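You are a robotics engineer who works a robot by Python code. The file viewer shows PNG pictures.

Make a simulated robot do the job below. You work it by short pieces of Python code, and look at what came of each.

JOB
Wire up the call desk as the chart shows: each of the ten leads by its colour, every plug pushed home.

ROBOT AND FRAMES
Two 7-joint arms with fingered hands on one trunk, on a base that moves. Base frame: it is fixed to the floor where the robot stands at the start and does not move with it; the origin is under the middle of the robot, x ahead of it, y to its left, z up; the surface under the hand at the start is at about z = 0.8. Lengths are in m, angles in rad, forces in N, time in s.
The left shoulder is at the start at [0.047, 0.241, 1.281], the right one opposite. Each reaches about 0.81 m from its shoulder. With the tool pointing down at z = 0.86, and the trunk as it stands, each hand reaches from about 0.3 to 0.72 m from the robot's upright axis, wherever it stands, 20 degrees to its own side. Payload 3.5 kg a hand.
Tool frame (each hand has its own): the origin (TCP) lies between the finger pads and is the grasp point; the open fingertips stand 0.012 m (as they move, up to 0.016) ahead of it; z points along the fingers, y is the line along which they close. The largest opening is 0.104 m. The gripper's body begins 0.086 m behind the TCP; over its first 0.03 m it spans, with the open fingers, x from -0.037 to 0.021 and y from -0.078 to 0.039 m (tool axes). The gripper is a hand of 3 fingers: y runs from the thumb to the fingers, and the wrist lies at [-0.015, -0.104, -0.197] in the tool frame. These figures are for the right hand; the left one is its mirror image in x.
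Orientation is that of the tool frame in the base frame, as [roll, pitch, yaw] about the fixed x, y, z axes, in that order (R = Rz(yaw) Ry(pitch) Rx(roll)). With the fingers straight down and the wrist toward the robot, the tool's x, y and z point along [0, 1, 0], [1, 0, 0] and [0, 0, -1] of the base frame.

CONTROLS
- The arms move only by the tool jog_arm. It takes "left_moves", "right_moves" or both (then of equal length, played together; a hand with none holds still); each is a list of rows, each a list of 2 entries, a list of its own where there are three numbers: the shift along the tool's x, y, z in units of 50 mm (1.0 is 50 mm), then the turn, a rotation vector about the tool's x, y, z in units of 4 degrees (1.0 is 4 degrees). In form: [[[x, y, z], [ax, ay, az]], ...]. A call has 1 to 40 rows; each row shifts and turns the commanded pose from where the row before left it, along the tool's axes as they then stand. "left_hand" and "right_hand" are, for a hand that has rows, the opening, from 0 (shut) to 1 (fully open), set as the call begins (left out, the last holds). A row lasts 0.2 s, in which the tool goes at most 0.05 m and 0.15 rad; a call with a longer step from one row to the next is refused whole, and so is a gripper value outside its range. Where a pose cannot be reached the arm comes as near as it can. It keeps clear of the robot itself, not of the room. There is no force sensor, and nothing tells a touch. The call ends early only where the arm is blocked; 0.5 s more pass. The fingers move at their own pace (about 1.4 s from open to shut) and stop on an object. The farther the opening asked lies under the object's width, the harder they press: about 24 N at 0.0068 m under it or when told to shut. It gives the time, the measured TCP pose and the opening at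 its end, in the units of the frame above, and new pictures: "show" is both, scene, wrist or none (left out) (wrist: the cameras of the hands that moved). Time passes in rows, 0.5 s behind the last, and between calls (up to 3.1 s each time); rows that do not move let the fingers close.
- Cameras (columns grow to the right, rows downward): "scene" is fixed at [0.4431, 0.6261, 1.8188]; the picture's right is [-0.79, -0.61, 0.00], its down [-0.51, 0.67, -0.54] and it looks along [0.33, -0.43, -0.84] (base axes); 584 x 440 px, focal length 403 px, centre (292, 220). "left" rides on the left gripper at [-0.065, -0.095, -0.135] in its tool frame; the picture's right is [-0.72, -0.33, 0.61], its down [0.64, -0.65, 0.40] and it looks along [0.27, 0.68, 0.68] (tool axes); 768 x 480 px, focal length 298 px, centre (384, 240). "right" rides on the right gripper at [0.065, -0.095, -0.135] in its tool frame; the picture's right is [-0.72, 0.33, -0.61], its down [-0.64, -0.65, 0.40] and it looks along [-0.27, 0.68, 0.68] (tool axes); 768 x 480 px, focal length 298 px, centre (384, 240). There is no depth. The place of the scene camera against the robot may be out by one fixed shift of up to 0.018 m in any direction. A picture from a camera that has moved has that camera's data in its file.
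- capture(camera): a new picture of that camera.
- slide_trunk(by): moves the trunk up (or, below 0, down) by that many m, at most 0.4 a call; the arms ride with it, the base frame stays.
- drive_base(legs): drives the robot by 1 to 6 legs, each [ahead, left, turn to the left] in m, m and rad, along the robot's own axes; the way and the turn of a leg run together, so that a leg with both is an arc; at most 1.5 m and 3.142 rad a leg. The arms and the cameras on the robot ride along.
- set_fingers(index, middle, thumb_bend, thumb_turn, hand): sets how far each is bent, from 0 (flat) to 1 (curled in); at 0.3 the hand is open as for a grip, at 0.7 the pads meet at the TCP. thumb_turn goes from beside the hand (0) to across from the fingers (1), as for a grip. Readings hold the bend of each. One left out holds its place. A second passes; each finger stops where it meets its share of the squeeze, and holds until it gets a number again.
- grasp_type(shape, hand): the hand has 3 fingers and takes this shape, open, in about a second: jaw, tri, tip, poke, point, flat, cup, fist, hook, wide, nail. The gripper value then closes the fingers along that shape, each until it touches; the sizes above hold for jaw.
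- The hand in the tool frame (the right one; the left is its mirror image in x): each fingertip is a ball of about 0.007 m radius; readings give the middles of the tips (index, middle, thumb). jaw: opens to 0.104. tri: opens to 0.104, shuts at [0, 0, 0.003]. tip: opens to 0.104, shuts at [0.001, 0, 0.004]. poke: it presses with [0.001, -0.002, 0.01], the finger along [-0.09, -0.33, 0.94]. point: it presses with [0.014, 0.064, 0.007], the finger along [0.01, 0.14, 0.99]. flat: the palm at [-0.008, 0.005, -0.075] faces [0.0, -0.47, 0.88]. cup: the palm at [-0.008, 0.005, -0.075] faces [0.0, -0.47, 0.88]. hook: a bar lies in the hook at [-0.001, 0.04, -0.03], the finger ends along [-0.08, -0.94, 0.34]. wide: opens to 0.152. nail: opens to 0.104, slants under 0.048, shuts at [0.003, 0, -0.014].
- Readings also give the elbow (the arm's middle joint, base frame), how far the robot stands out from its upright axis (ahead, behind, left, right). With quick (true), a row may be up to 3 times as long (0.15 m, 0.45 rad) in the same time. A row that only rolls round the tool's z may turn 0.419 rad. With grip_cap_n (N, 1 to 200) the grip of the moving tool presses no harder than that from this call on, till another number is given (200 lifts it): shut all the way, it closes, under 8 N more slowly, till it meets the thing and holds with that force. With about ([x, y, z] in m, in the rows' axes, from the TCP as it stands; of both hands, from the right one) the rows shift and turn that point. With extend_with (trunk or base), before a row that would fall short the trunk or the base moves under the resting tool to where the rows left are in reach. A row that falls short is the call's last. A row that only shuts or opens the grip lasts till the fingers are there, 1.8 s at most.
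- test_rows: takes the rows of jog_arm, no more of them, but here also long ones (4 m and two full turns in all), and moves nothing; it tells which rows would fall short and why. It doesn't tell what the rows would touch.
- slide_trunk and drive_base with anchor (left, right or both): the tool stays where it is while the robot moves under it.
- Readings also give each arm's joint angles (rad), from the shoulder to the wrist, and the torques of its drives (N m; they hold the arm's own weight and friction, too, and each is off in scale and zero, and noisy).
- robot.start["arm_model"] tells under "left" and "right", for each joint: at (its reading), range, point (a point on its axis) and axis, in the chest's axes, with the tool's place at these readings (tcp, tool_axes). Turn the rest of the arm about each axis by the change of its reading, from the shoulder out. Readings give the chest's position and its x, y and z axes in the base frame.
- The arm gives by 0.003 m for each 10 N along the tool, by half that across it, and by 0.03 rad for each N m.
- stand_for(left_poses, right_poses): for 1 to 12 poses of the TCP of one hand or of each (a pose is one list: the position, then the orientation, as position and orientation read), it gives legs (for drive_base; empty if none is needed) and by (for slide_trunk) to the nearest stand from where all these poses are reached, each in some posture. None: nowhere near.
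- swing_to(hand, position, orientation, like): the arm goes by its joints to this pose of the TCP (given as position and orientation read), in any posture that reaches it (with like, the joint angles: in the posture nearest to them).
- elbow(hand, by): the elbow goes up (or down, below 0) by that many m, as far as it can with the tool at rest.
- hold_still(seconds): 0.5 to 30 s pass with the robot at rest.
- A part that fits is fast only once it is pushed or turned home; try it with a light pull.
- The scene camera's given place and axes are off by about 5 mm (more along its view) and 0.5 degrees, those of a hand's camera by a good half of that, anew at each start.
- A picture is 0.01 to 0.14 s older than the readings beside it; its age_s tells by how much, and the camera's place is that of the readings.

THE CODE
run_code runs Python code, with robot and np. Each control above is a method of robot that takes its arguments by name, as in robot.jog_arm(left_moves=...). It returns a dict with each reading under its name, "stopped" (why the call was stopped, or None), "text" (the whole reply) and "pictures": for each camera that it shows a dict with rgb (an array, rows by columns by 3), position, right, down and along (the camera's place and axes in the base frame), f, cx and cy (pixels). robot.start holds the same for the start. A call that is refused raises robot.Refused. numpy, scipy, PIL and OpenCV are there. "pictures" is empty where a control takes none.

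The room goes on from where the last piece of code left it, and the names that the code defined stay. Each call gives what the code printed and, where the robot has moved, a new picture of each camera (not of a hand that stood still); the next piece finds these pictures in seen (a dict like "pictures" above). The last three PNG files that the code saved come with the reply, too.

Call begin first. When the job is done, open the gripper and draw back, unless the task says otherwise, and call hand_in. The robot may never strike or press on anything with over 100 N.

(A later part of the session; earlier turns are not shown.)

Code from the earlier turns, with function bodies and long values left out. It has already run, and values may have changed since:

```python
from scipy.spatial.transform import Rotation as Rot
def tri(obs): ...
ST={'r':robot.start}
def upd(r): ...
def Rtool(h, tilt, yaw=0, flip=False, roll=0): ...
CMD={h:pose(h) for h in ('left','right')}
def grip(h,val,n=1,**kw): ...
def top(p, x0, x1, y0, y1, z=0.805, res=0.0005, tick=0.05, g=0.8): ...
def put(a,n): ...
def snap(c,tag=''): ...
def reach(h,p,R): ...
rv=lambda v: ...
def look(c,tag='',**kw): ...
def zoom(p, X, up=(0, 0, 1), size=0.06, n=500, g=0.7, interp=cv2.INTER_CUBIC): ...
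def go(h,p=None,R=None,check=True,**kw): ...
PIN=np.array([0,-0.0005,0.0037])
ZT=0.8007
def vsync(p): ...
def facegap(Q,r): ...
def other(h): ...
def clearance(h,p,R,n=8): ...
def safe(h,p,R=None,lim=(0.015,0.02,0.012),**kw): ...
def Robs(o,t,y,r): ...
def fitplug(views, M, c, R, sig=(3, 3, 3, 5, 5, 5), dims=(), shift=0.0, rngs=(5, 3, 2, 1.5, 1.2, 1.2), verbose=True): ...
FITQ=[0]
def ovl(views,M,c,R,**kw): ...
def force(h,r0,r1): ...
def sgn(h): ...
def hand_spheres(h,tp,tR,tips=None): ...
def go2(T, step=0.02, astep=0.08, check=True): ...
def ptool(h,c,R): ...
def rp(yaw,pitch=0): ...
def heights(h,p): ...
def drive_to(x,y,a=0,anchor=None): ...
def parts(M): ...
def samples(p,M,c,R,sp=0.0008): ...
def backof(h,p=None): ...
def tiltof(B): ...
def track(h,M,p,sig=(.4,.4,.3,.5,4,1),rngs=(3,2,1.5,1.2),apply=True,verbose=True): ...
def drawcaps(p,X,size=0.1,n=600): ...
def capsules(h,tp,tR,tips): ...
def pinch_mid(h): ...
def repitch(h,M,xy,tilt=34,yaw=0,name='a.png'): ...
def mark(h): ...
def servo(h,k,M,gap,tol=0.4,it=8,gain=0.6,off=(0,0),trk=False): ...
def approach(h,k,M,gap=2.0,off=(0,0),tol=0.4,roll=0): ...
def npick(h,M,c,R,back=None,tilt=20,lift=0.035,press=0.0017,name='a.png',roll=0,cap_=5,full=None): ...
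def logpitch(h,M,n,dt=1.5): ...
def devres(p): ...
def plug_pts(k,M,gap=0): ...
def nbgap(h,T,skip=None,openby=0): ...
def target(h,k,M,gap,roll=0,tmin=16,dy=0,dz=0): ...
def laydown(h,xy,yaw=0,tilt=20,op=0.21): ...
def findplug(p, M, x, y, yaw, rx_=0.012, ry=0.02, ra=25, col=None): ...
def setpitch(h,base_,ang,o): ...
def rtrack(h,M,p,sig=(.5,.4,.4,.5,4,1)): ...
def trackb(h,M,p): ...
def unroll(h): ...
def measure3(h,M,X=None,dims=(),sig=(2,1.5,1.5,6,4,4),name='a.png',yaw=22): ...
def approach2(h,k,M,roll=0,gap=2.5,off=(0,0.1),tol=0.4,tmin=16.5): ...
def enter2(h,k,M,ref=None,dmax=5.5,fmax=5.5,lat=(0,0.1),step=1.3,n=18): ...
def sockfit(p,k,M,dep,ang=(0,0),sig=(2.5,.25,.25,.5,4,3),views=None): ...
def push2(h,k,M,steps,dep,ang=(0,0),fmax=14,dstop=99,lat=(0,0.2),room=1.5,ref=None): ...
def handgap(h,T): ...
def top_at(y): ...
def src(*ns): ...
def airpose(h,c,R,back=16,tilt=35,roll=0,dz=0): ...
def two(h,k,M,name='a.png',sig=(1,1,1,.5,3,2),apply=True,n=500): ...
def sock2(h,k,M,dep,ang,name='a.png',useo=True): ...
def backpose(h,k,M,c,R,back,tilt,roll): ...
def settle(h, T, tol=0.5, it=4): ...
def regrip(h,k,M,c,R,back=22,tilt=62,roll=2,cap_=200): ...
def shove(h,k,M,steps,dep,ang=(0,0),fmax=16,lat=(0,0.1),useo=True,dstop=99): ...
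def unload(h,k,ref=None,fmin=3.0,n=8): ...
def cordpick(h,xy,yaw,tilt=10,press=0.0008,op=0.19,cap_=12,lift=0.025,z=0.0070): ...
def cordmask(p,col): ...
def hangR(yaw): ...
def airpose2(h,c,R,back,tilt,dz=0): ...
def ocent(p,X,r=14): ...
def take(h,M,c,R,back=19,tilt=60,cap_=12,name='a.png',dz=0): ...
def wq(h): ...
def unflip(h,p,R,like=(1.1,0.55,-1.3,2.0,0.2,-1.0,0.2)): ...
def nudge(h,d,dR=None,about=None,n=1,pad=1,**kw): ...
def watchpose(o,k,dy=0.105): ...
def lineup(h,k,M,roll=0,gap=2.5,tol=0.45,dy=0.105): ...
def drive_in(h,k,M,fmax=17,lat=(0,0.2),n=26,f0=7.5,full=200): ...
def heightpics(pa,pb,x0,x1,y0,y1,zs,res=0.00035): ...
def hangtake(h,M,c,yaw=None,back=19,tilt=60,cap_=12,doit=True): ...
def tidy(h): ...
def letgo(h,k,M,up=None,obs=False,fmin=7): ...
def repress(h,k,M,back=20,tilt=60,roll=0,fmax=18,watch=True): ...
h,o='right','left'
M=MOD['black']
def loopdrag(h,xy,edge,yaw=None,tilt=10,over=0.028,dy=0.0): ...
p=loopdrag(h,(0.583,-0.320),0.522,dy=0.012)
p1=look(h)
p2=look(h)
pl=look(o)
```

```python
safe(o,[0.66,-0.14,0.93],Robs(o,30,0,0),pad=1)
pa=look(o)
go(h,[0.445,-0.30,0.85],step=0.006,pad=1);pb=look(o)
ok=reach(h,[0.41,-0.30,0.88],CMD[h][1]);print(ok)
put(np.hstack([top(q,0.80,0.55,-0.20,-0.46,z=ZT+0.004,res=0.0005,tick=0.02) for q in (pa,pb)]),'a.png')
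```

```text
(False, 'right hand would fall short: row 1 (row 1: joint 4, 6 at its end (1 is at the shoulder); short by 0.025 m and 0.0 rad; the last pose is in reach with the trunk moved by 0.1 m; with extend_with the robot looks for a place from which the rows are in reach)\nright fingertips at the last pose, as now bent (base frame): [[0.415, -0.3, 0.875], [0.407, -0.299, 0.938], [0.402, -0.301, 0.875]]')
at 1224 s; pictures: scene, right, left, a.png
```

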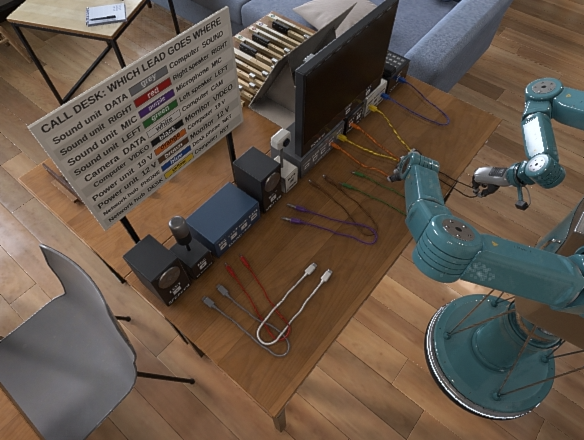

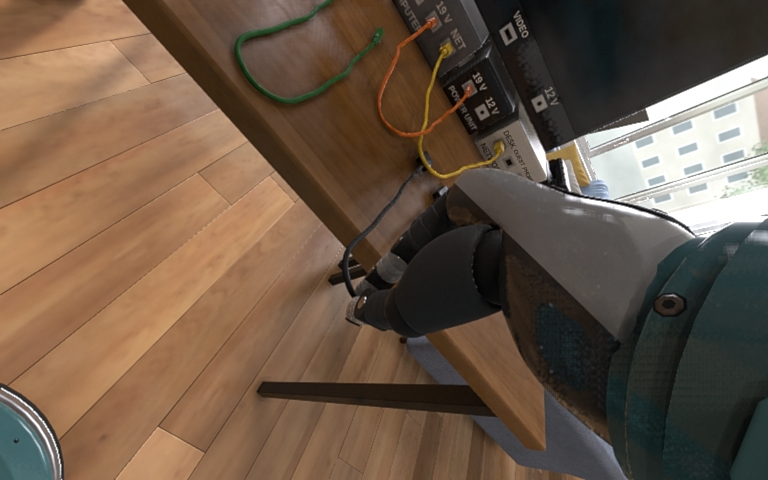

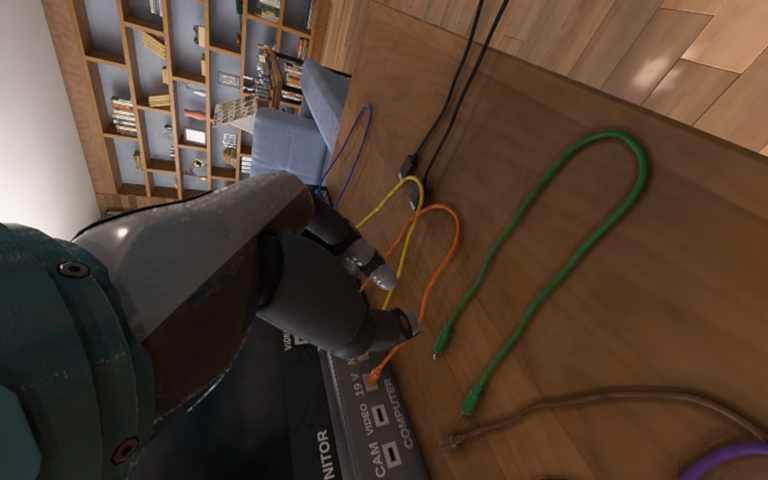

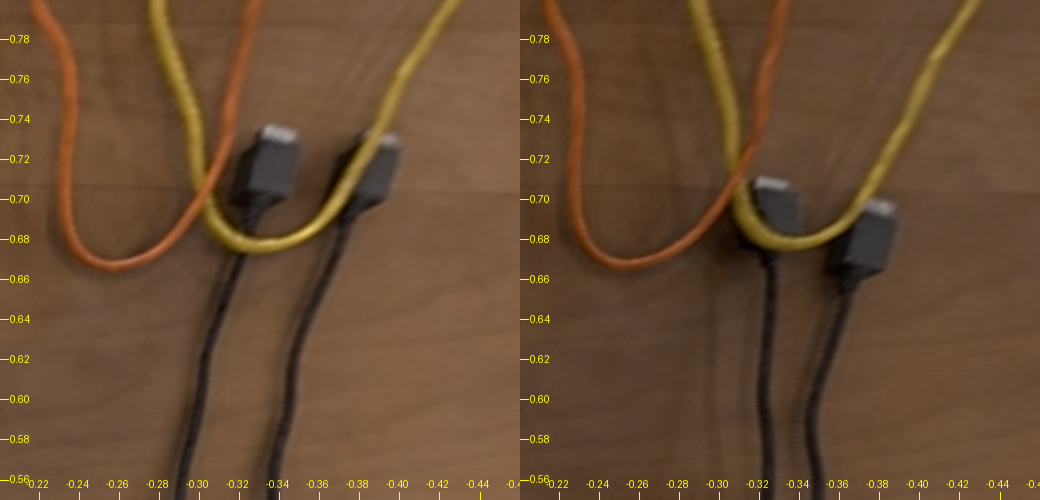

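```python
go(h,[0.47,-0.30,0.93],step=0.008);go(h,[0.485,-0.30,1.0],step=0.008,pad=1);pa=look(o)
go(h,[0.54,-0.30,1.09],step=0.008,pad=1);pb=look(o)
put(np.hstack([zoom(q,[0.63,-0.33,0.85],size=0.26,n=600)['rgb'] for q in (pa,pb)]),'a.png');print(wq(h),ST['r']['right_joint angles'])
```

```text
(0.0, [0.0007, 0.0051, 0.0041], [0.0, -0.0072, 0.0045]) [2.21, 0.506, -1.564, 2.103, 1.395, -1.719, 1.485]
at 1232 s; pictures: scene, right, a.png
```

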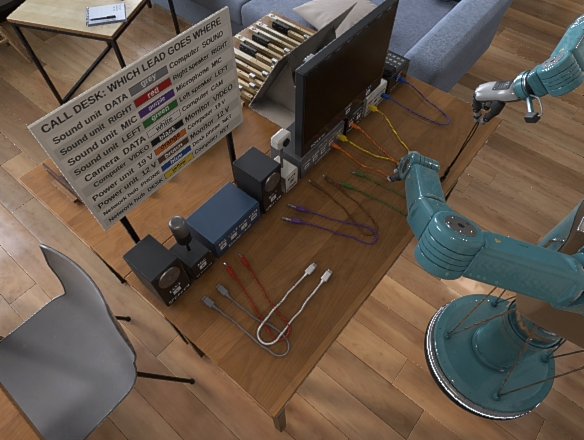

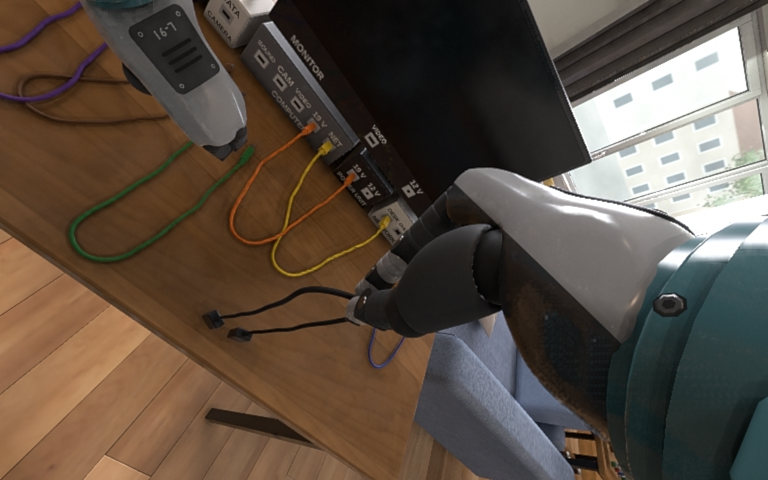

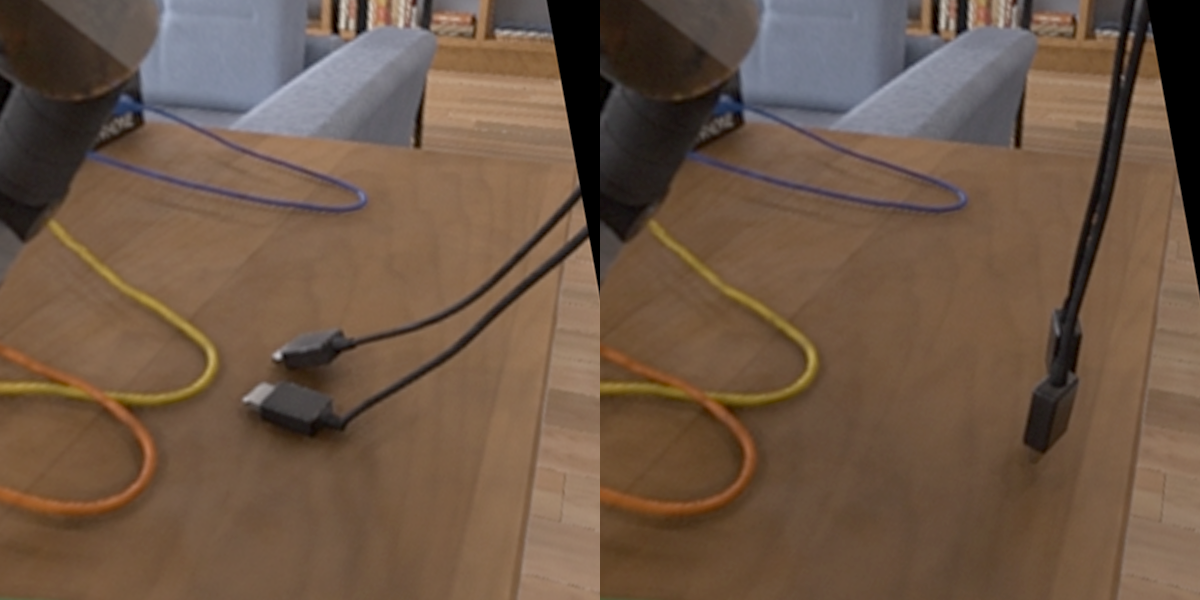

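```python
safe(o,[0.60,-0.02,0.97],Robs(o,30,0,0))
go(h,[0.55,-0.28,1.16],step=0.012)
safe(h,[0.55,-0.25,1.17],Rtool(h,25,yaw=-5),step=0.012,astep=0.06)
drive_to(0.23,-0.22)
safe(o,[0.74,-0.10,0.94],Robs(o,30,25,0),pad=2);upd(robot.hold_still(seconds=3))
pl=look(o);pr=look(h);print(CMD[h][0],wq(h),ST['r']['right_joint angles'],ST['r']['left_joint angles'],pl['nk'])
put(zoom(pl,[0.69,-0.27,0.90],size=0.14,n=600,g=0.55)['rgb'],'a.png')
```

```text
base [0.2383, -0.2224, -0.002]
[ 0.6956 -0.2736  1.1679] (0.0, [0.0007, 0.0051, 0.0041], [0.0004, -0.0081, 0.004]) [2.101, 0.649, -1.274, 1.946, 1.721, -1.225, -0.209] [1.99, 0.794, -1.965, 2.218, 0.792, -0.862, 0.469] 15
at 1250 s; pictures: scene, right, left, a.png
```

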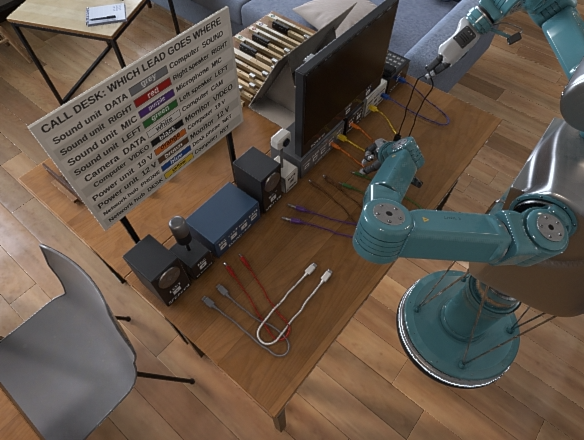

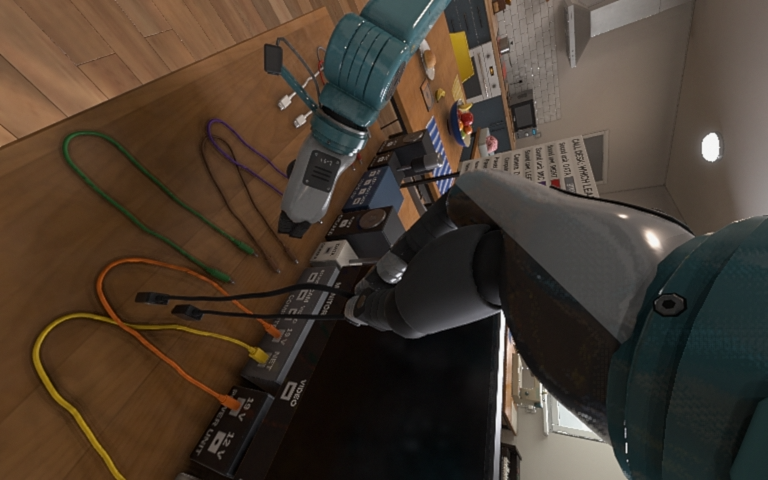

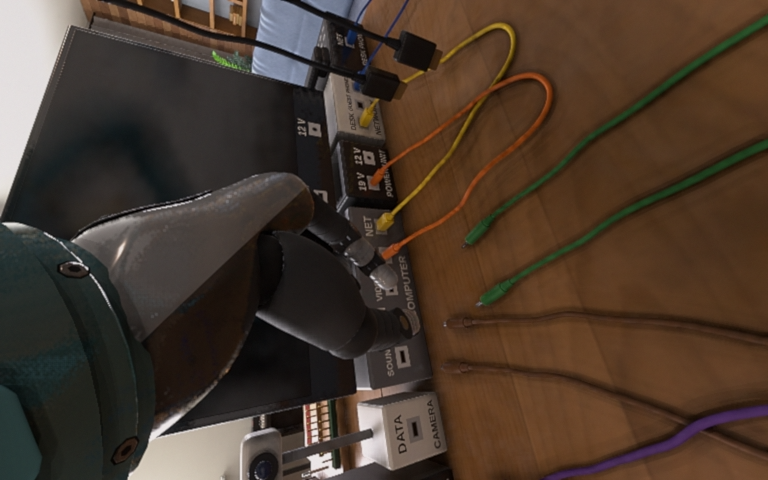

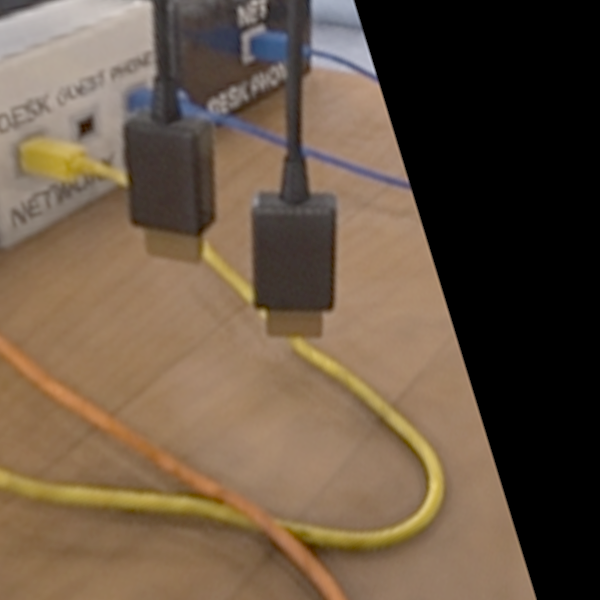

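```python
h,o='left','right'
c,e=tri([(pl,431,57),(pr,141,297)]);print(c,e)
def hangfit(V,M,c,yaws,shift):
    best=None
    for y in yaws:
        m,c1,R1=fitplug(V,M,c,hangR(y),sig=(3,3,3,10,3,3),shift=shift,rngs=(5,4,3,2,1.5,1.2),verbose=False)
        print(y,np.round(c1,4),'yaw %.1f'%np.degrees(np.arctan2(R1[1,2],R1[0,2])),'q %.2f'%FITQ[0])
        if best is None or FITQ[0]>best[0]:best=(FITQ[0],c1,R1)
    FITQ[0]=best[0];return best[1],best[2]
c,R=hangfit([pl,pr],M,c,(60,80,100,120),[0,1.0])
put(ovl([pl,pr],M,c,R,n=450,g=0.55),'a.png')
```

```text
[ 0.6921 -0.2766  0.8934] [0.002001131745019715, 0.002001131745019479]
60 [ 0.6962 -0.2782  0.8942] yaw 69.2 q 0.41
80 [ 0.6952 -0.277   0.8944] yaw 115.9 q 0.79
100 [ 0.6952 -0.277   0.8944] yaw 116.1 q 0.79
120 [ 0.6952 -0.277   0.8944] yaw 116.4 q 0.79
at 1250 s; pictures: a.png
```

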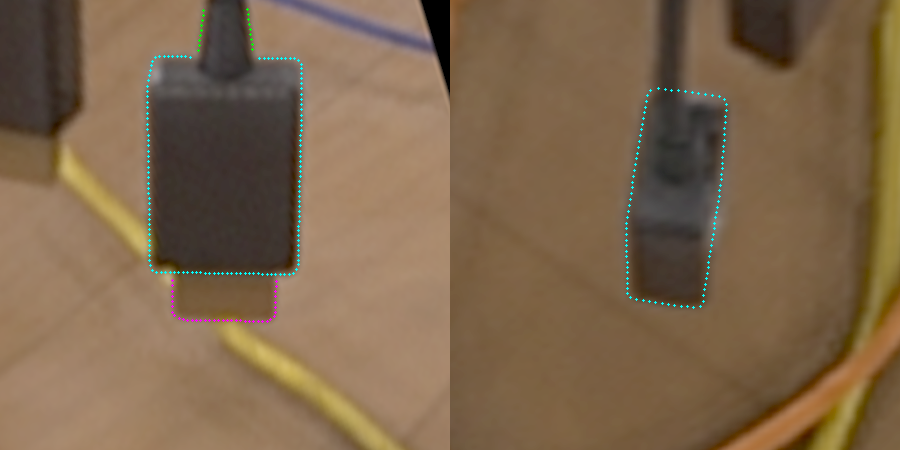

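```python
def hangtake(h,M,c,R=None,yaw=None,back=19,tilt=60,cap_=12,doit=True,useo=True):
    o=other(h);s=sgn(h);rs=6 if M['t']=='box' else .5
    if R is None:
        R=hangR(yaw if yaw is not None else s*80);po=look(o);p=look(h)
        m,c,R=fitplug([p,po],M,c,R,sig=(3,3,3,rs,3,3),shift=[0,1.0],rngs=(5,4,3,2,1.5,1.2))
    T=airpose2(h,c,R,back,tilt);side=R[:,2]
    safe(h,T[0]+side*0.05+[0,0,0.005],T[1],grip=(M['W']+10)/104,lim=(0.008,0.012,0.01),pad=3)
    p=look(h);po=look(o);W=[po] if useo else [];sh=[1.0] if useo else []
    if p['nk']>=8:vsync(p)
    else:CMD[h]=(p['tool'][0].copy(),p['tool'][1].copy())
    m,c,R=fitplug([p]+W,M,c,R,sig=(2,3,3,rs,2,2),shift=[0]+sh,rngs=(5,4,3,2,1.5,1.2));T=airpose2(h,c,R,back,tilt)
    safe(h,T[0]+side*0.022+[0,0,-0.012],T[1],step=0.008,pad=2,lim=(0.008,0.012,0.006));p2=look(h)
    if p2['nk']>=8:vsync(p2)
    m,c,R=fitplug([p2,p]+W,M,c,R,sig=(2,2,2,rs,2,2),shift=[0,0.3]+sh,rngs=(4,3,2,1.5,1.2));q=FITQ[0]
    put(ovl([p2,p]+W,M,c,R,n=400,g=0.6),'b.png');print('nk',p['nk'],p2['nk'],'q',ST['r'][h+'_joint angles'])
    if q>0.45 and doit:take(h,M,c,R,back,tilt,cap_)
    else:print('NOT TAKEN')
    return c,R
c,R=hangtake(h,M,c,R,back=17,tilt=55,cap_=200)
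```

```text
fit c [ 0.6951 -0.2757  0.8921] rpy [ 13.2  89.7 128.8] n 239 q 0.71 sd [0.9 0.5 0.4 0.6 0.4 0.6] {} sh [0.  1.7]
fit c [ 0.6955 -0.275   0.8913] rpy [ 26.   89.4 142. ] n 384 q 0.76 sd [0.7 0.4 0.2 0.4 0.3 0.5] {} sh [0.  0.6 1.7]
nk 20 40 q [1.323, 0.326, -1.557, 2.197, 0.309, -1.712, 2.372]
err [ 0.66  0.44 -0.59] 44
w 0.0114 [-0.0025, 0.0131, 0.0036] [0.0004, -0.0151, 0.003]
at 1264 s; pictures: scene, left, b.png, a.png
```

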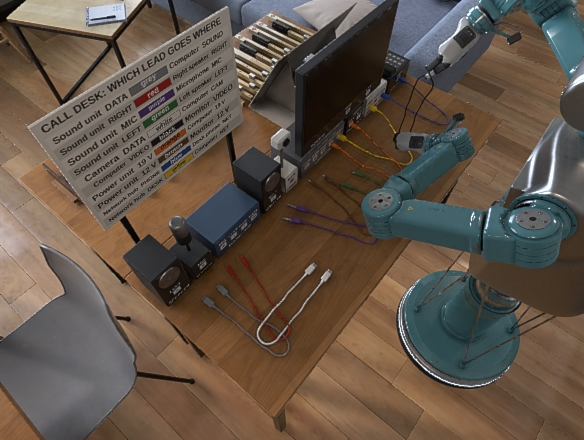

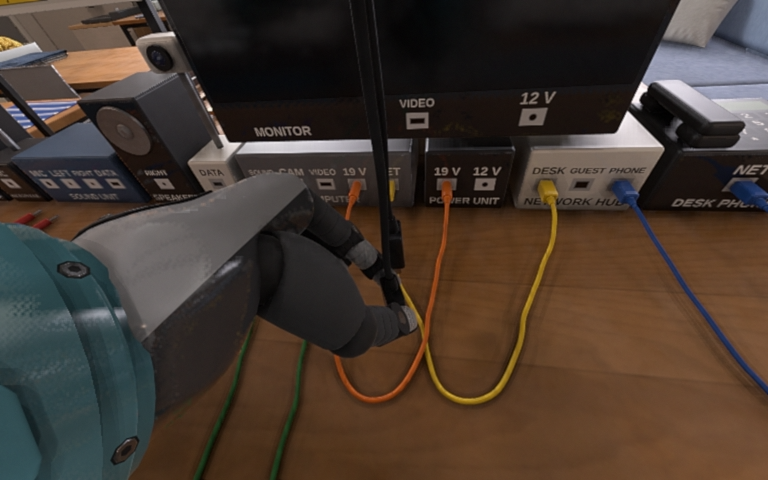

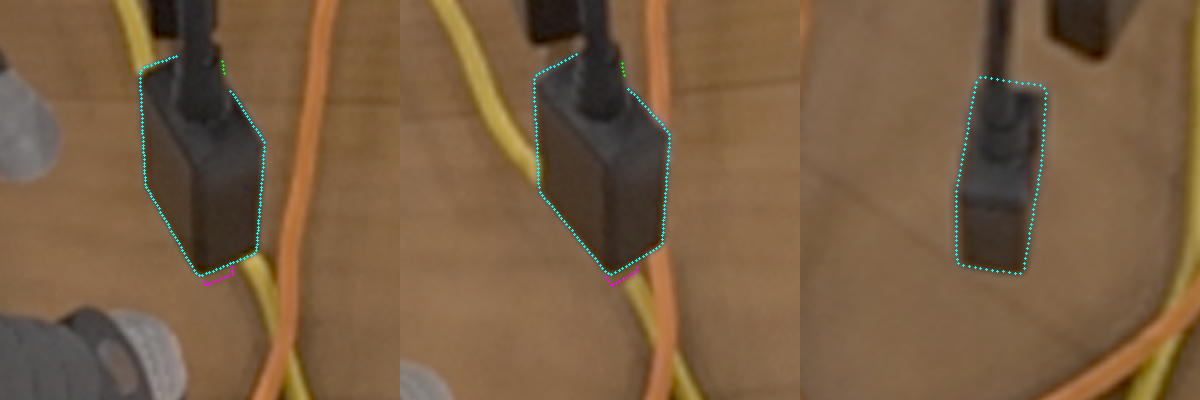

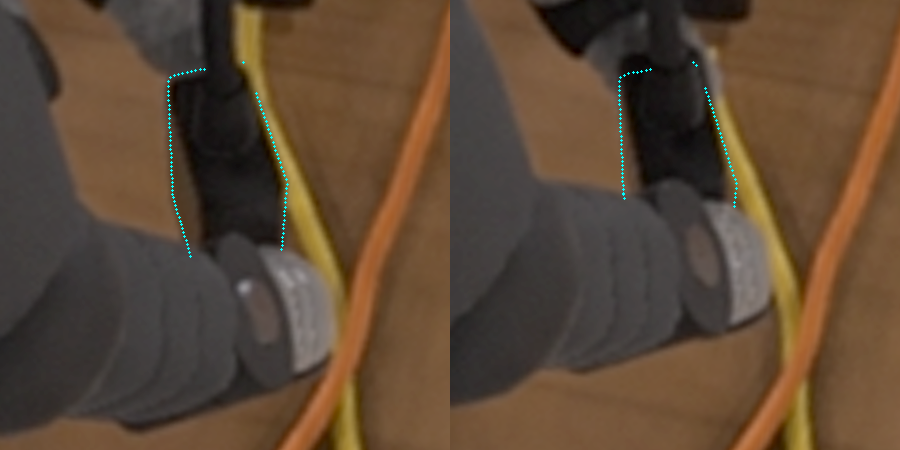

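```python
def safe2(T,step=0.015,astep=0.06,lim=0.01,n=8):
    m=9
    for t in np.linspace(0,1,n+1)[1:]:
        S=[]
        for hh in('left','right'):
            p0,R0=CMD[hh];p,R=T.get(hh,CMD[hh]);w=Rot.from_matrix(R0.T@R).as_rotvec()
            S.append(hand_spheres(hh,p0+(np.array(p)-p0)*t,R0@rv(w*t),tips=ST['r'][hh+'_fingertips']))
        (Q,r),(Q2,r2)=S;m=min(m,(np.linalg.norm(Q[:,None]-Q2[None],axis=2)-r[:,None]-r2[None]).min(),facegap(Q,r),facegap(Q2,r2),(Q[:,2]-r).min()-ZT,(Q2[:,2]-r2).min()-ZT)
    if m<lim:raise RuntimeError('clearance %.3f'%m)
    go2({k_:(np.array(v[0],float),v[1]) for k_,v in T.items()},step=step,astep=astep)
safe2({h:ptool(h,[0.70,-0.20,0.98],rp(85,65)),o:([0.69,-0.33,1.18],CMD[o][1])})
safe2({h:ptool(h,[0.72,-0.16,1.17],rp(50,20)),o:([0.68,-0.35,1.19],CMD[o][1])});print(ST['r']['left_joint angles'],wq(h))
T=ptool(h,[0.73,-0.20,1.36],rp(35,-5));print(reach(h,*T),clearance(h,*T))
```

```text
[2.187, 0.332, -1.33, 1.951, 1.239, -1.759, 0.642] (0.0113, [-0.0015, 0.0129, 0.0035], [0.002, -0.0148, 0.0026])
(True, 'every row is in reach\nleft fingertips at the last pose, as now bent (base frame): [[0.722, -0.22, 1.358], [0.672, -0.236, 1.397], [0.707, -0.196, 1.36]]') [0.1751 0.3871 0.0447]
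at 1272 s; pictures: scene, right, left
```

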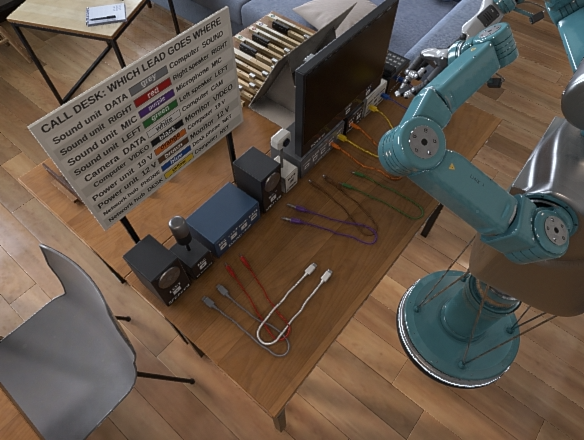

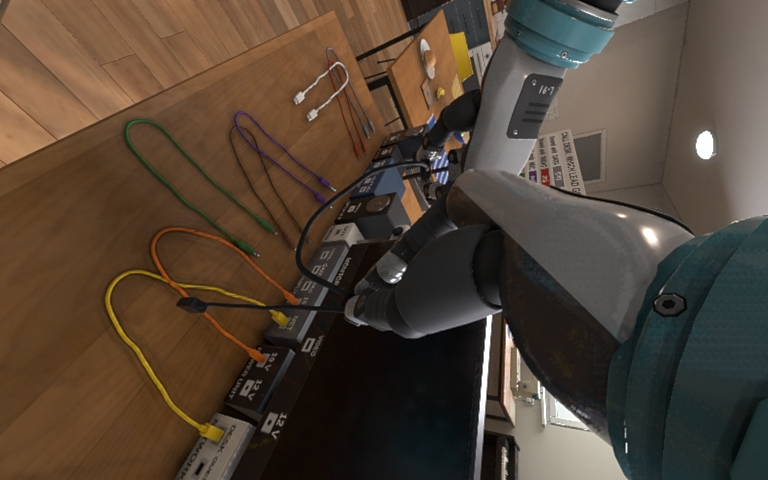

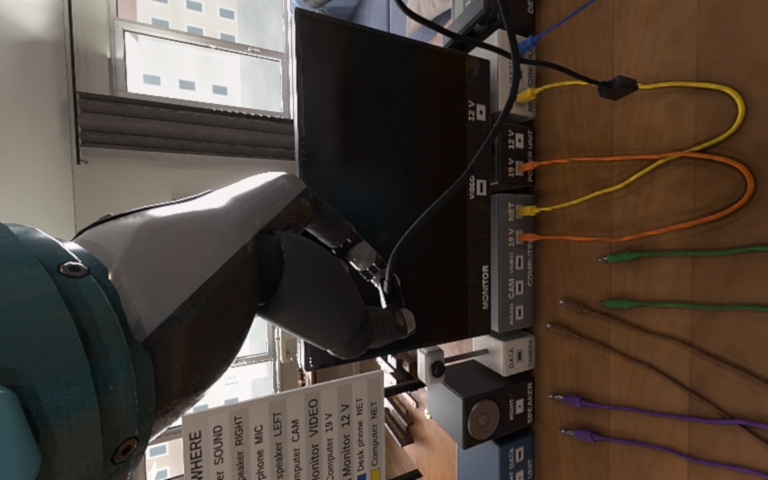

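```python
safe2({h:ptool(h,[0.73,-0.21,1.365],rp(35,-5)),o:([0.685,-0.325,1.18],Rtool(o,25,yaw=-5,roll=20))})
grip(o,0.35,n=4,grip_cap_n=200)
safe(o,[0.685,-0.42,1.17],step=0.015)
safe(o,[0.72,-0.40,0.95],Robs(o,25,15,0),grip=0.28,pad=3);upd(robot.hold_still(seconds=4))
pl=look(h);pr=look(o);print(wq(h),ST['r']['right_joint angles'],ST['r']['left_joint angles'],pr['nk'])
put(zoom(pr,[0.685,-0.245,0.89],size=0.14,n=600,g=0.55)['rgb'],'a.png')
```

```text
(0.0117, [-0.0004, 0.0134, 0.0045], [-0.0005, -0.0151, 0.0028]) [1.546, 1.096, -1.389, 2.22, 1.225, -0.911, -0.258] [2.557, 0.134, -1.306, 1.539, 1.232, -1.665, 0.047] 11
at 1289 s; pictures: scene, right, left, a.png
```

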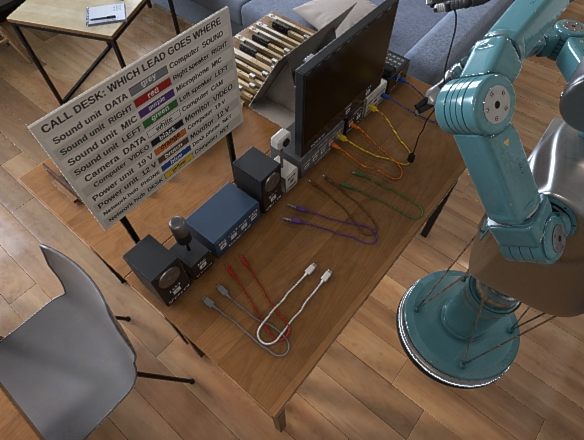

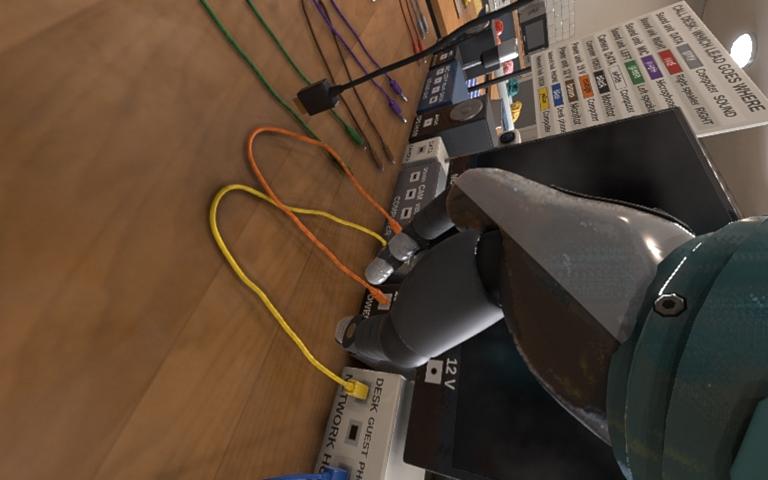

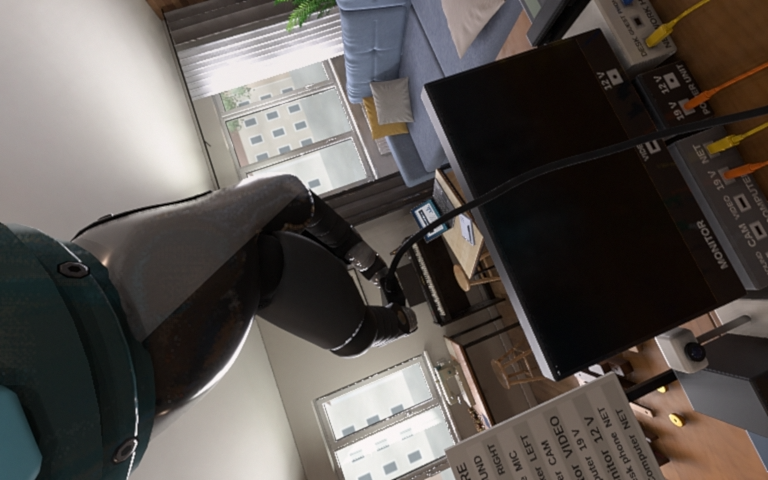

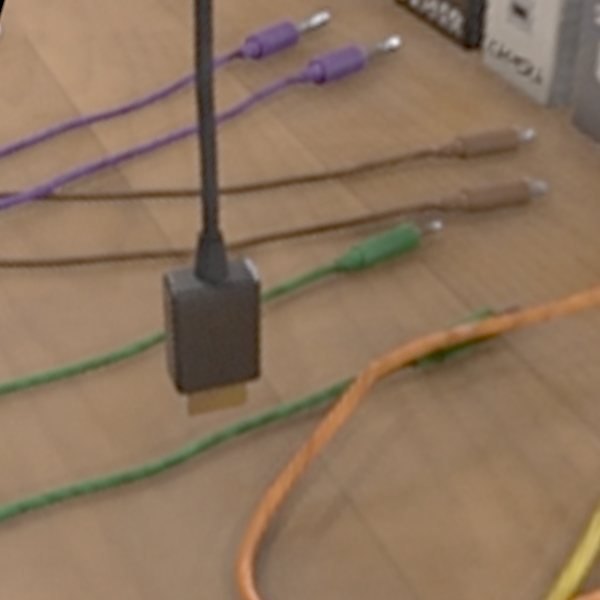

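```python
h,o='right','left'
ps=snap('scene');c,e=tri([(pr,303,101),(ps,411,161)]);print(c,e)
safe(h,[0.70,-0.35,0.92],Rtool(h,-10,yaw=-70),pad=3);pr2=look(h)
if pr2['nk']>=8:vsync(pr2)
put(np.hstack([zoom(q,c,size=0.08,n=450,g=0.55)['rgb'] for q in(pr,pr2)]),'c.png')
c,R=hangfit([pr2,pr],M,c,(-80,-100,-120),[0,0.5])
put(ovl([pr2,pr],M,c,R,n=450,g=0.55),'a.png')
```

```text
[ 0.6569 -0.2472  0.8748] [0.002988444128514058, 0.0029884441285139064]
-80 [ 0.6555 -0.2537  0.8814] yaw -82.2 q 0.15
-100 [ 0.6558 -0.2527  0.8806] yaw -98.4 q 0.20
-120 [ 0.6554 -0.2524  0.8806] yaw -101.5 q 0.18
at 1292 s; pictures: scene, right, c.png, a.png
```

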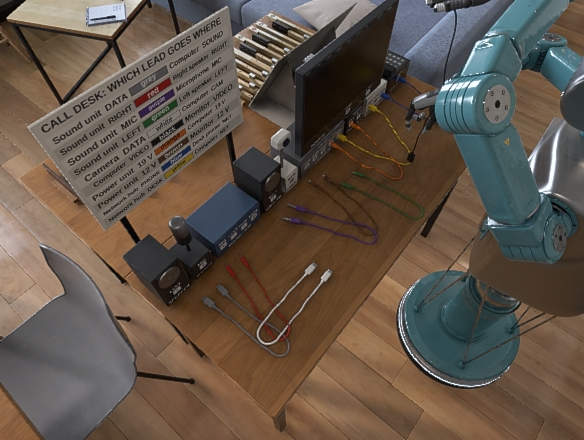

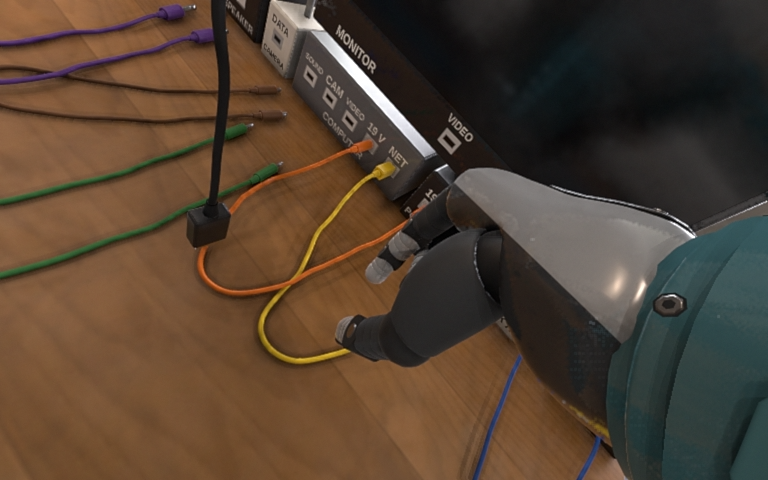

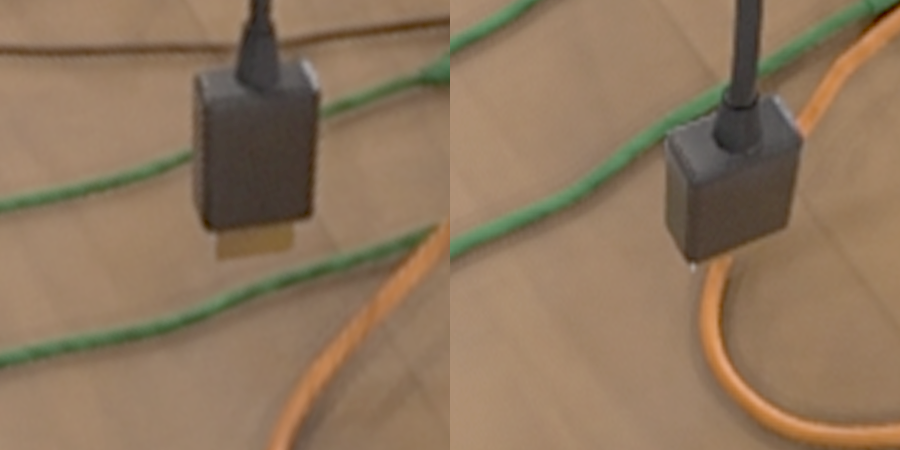

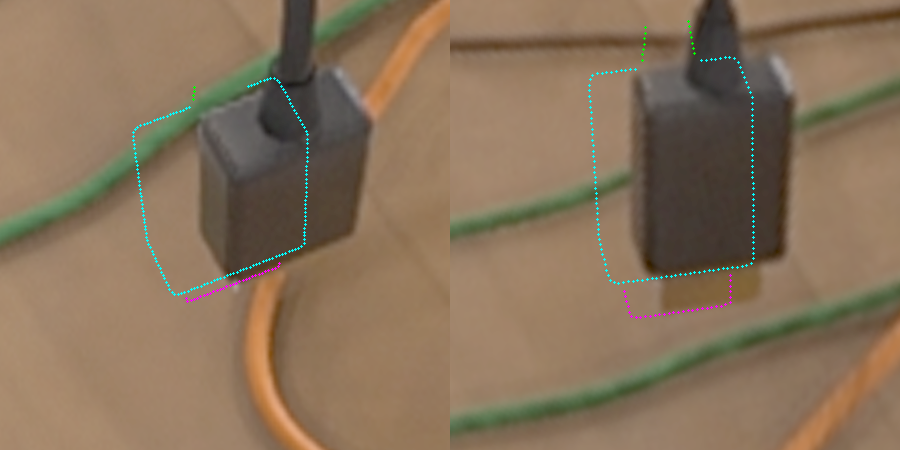

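```python
c0=np.array([0.6569,-0.2472,0.8748]);Z1,Z2=[zoom(q,c0,size=0.08,n=450,g=0.55) for q in(pr,pr2)]
X,e=tri([(Z1,258,78),(Z2,287,141)]);print(X,e)
c,R=hangfit([pr2,pr],M,X-[0,0,0.0274],(-90,-105),[0,0.5])
put(ovl([pr2,pr],M,c,R,n=450,g=0.55),'c.png')
if FITQ[0]>0.5:c,R=hangtake(h,M,c,R,back=17,tilt=55,cap_=200,useo=False)
```

```text
[ 0.6594 -0.2592  0.9126] [0.0010711377373889882, 0.0010711377373889021]
-90 [ 0.6621 -0.2553  0.8828] yaw -96.7 q 0.65
-105 [ 0.662  -0.2553  0.8828] yaw -98.3 q 0.66
Traceback (most recent call last):
  File "code33", line 25, in loc
    p.setdefault('raw',camT(p));tp,tR=toolpose_raw(p);setcam(p,tp,tR);F=feats(p);p['F']=F
                                                                        ~~~~~^^^
  File "code33", line 12, in feats
    U,V=np.meshgrid(np.arange(-m,m+1.),np.arange(-m,m+1.));w=(proj(p,planeX(U+FEAT[n,0],V+FEAT[n,1]))-0.5).astype(np.float32)
                                                                     ~~~~~~^^^^^^^^^^^^^^^^^^^^^^^^^
  File "code32", line 10, in planeX
    def planeX(u,v): ex,ey,ez=axes();return planeO()-np.multiply.outer(u,ey)*RES-np.multiply.outer(v,ez)*RES
                                            ~~~~~~^^
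  File "code32", line 9, in planeO
    def planeO(): ex,ey,ez=axes();return SOCK['cam']+ey*(Y0-SOCK['cam'][1])+ez*(Z1-SOCK['cam'][2])
                                                                                ~~^~~~~~~~~~~~~~~
TypeError: unsupported operand type(s) for -: 'dict' and 'float'
at 1294 s; pictures: scene, right, c.png
```

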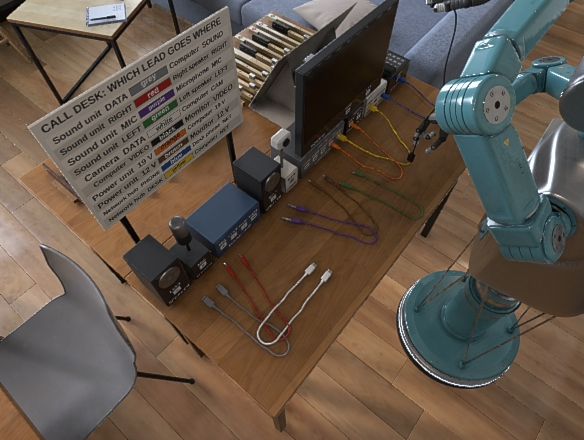

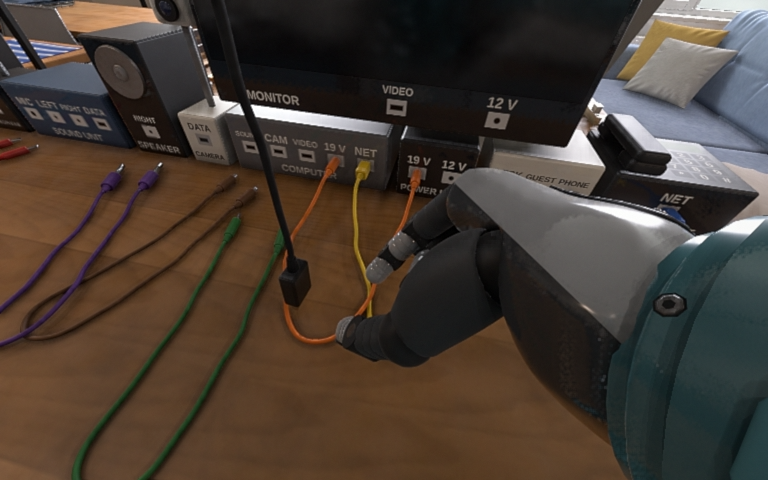

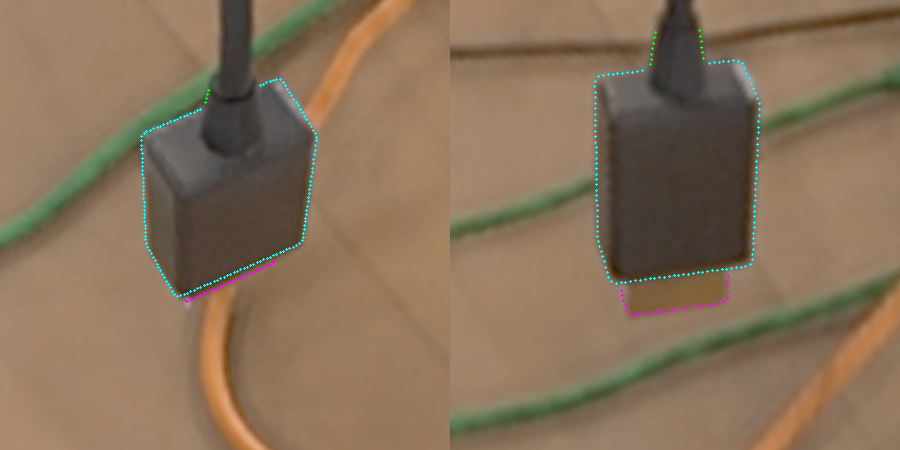

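```python
import linecache,re,types,dis
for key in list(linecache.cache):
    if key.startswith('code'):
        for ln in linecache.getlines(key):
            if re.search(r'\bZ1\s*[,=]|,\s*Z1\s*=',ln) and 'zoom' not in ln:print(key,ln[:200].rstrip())
used=set()
for n_,f_ in list(globals().items()):
    if isinstance(f_,types.FunctionType) and f_.__code__.co_filename.startswith('code'):
        st_=[f_.__code__]
        while st_:
            co=st_.pop();st_+=[x for x in co.co_consts if isinstance(x,types.CodeType)]
            used|={i.argval for i in dis.get_instructions(co) if i.opname=='LOAD_GLOBAL'}
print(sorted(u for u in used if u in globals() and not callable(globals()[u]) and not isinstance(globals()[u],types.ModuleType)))
```

```text
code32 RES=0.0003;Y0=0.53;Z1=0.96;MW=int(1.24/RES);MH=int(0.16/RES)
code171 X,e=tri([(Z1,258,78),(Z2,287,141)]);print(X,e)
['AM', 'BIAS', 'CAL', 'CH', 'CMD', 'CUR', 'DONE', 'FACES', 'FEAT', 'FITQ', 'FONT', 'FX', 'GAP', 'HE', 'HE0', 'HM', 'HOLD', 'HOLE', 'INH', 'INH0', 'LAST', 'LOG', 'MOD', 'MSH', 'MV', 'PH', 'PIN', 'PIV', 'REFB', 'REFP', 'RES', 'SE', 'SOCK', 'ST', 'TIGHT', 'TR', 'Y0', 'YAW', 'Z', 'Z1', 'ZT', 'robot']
at 1294 s; pictures: none, as the robot has not moved
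```

```python
Z1=0.96
c,R=hangtake(h,M,c,R,back=17,tilt=55,cap_=200,useo=False)
```

```text
fit c [ 0.6638 -0.2551  0.8808] rpy [167.8  87.9  72.7] n 161 q 0.69 sd [1.1 0.5 0.4 0.8 0.5 0.8] {} sh [0.]
fit c [ 0.6641 -0.2553  0.8797] rpy [-157.1   88.7  106.5] n 320 q 0.78 sd [0.7 0.4 0.2 0.5 0.3 0.6] {} sh [0.  0.5]
nk 17 28 q [1.002, 0.855, -1.271, 2.412, 0.347, -1.157, 1.852]
err [-0.28 -0.08 -0.23] 26
w 0.0123 [0.0005, 0.0133, 0.004] [-0.0015, -0.0149, 0.0029]
at 1302 s; pictures: scene, right, b.png, a.png
```

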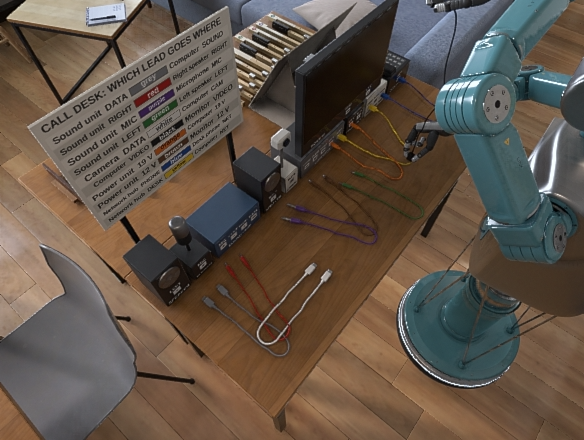

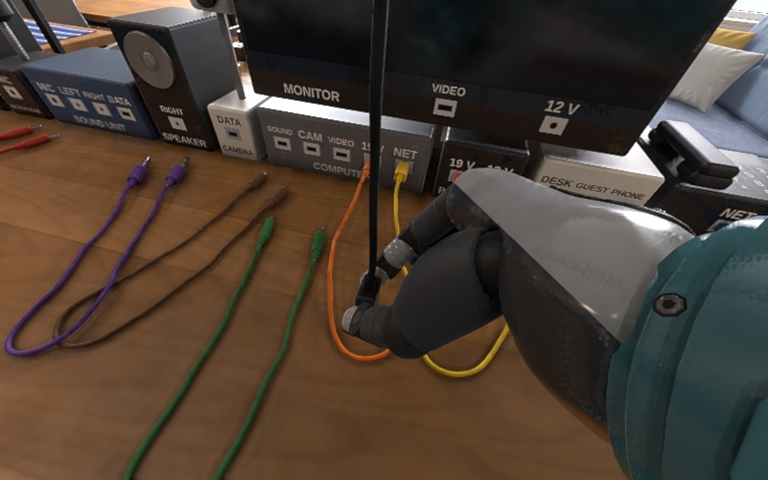

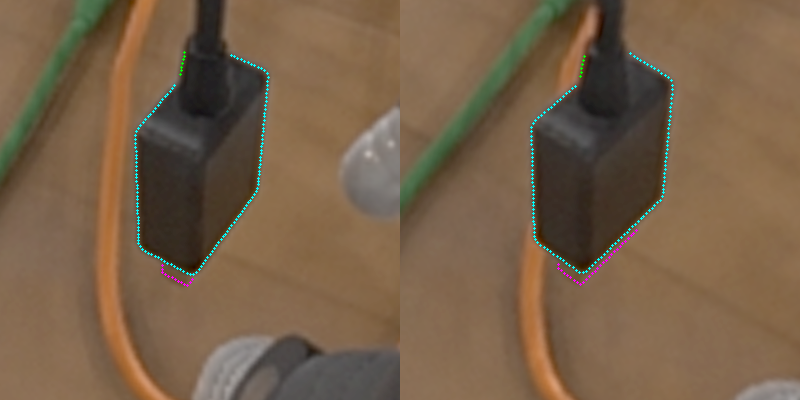

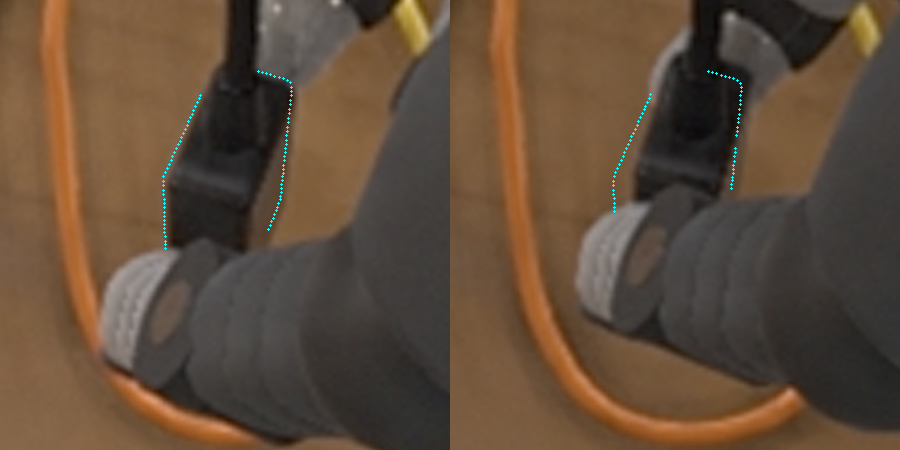

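```python
h,o='left','right'
safe2({h:ptool(h,[0.73,-0.06,1.22],rp(15,0)),o:ptool(o,[0.70,-0.30,0.97],rp(-60,55))})
safe2({h:ptool(h,[0.76,-0.08,1.03],rp(0,0)),o:ptool(o,[0.76,-0.33,1.02],rp(0,0))})
print(wq(h),wq(o),ST['r']['left_joint angles'],ST['r']['right_joint angles'])
```

```text
(0.0113, [-0.0004, 0.0134, 0.0045], [-0.0001, -0.015, 0.0029]) (0.0118, [0.0005, 0.0133, 0.004], [-0.0002, -0.015, 0.003]) [1.623, 1.127, -1.412, 2.377, 0.869, -0.731, -0.365] [1.67, 0.997, -1.497, 2.36, 0.738, -0.784, -0.209]
at 1311 s; pictures: scene, right, left
```

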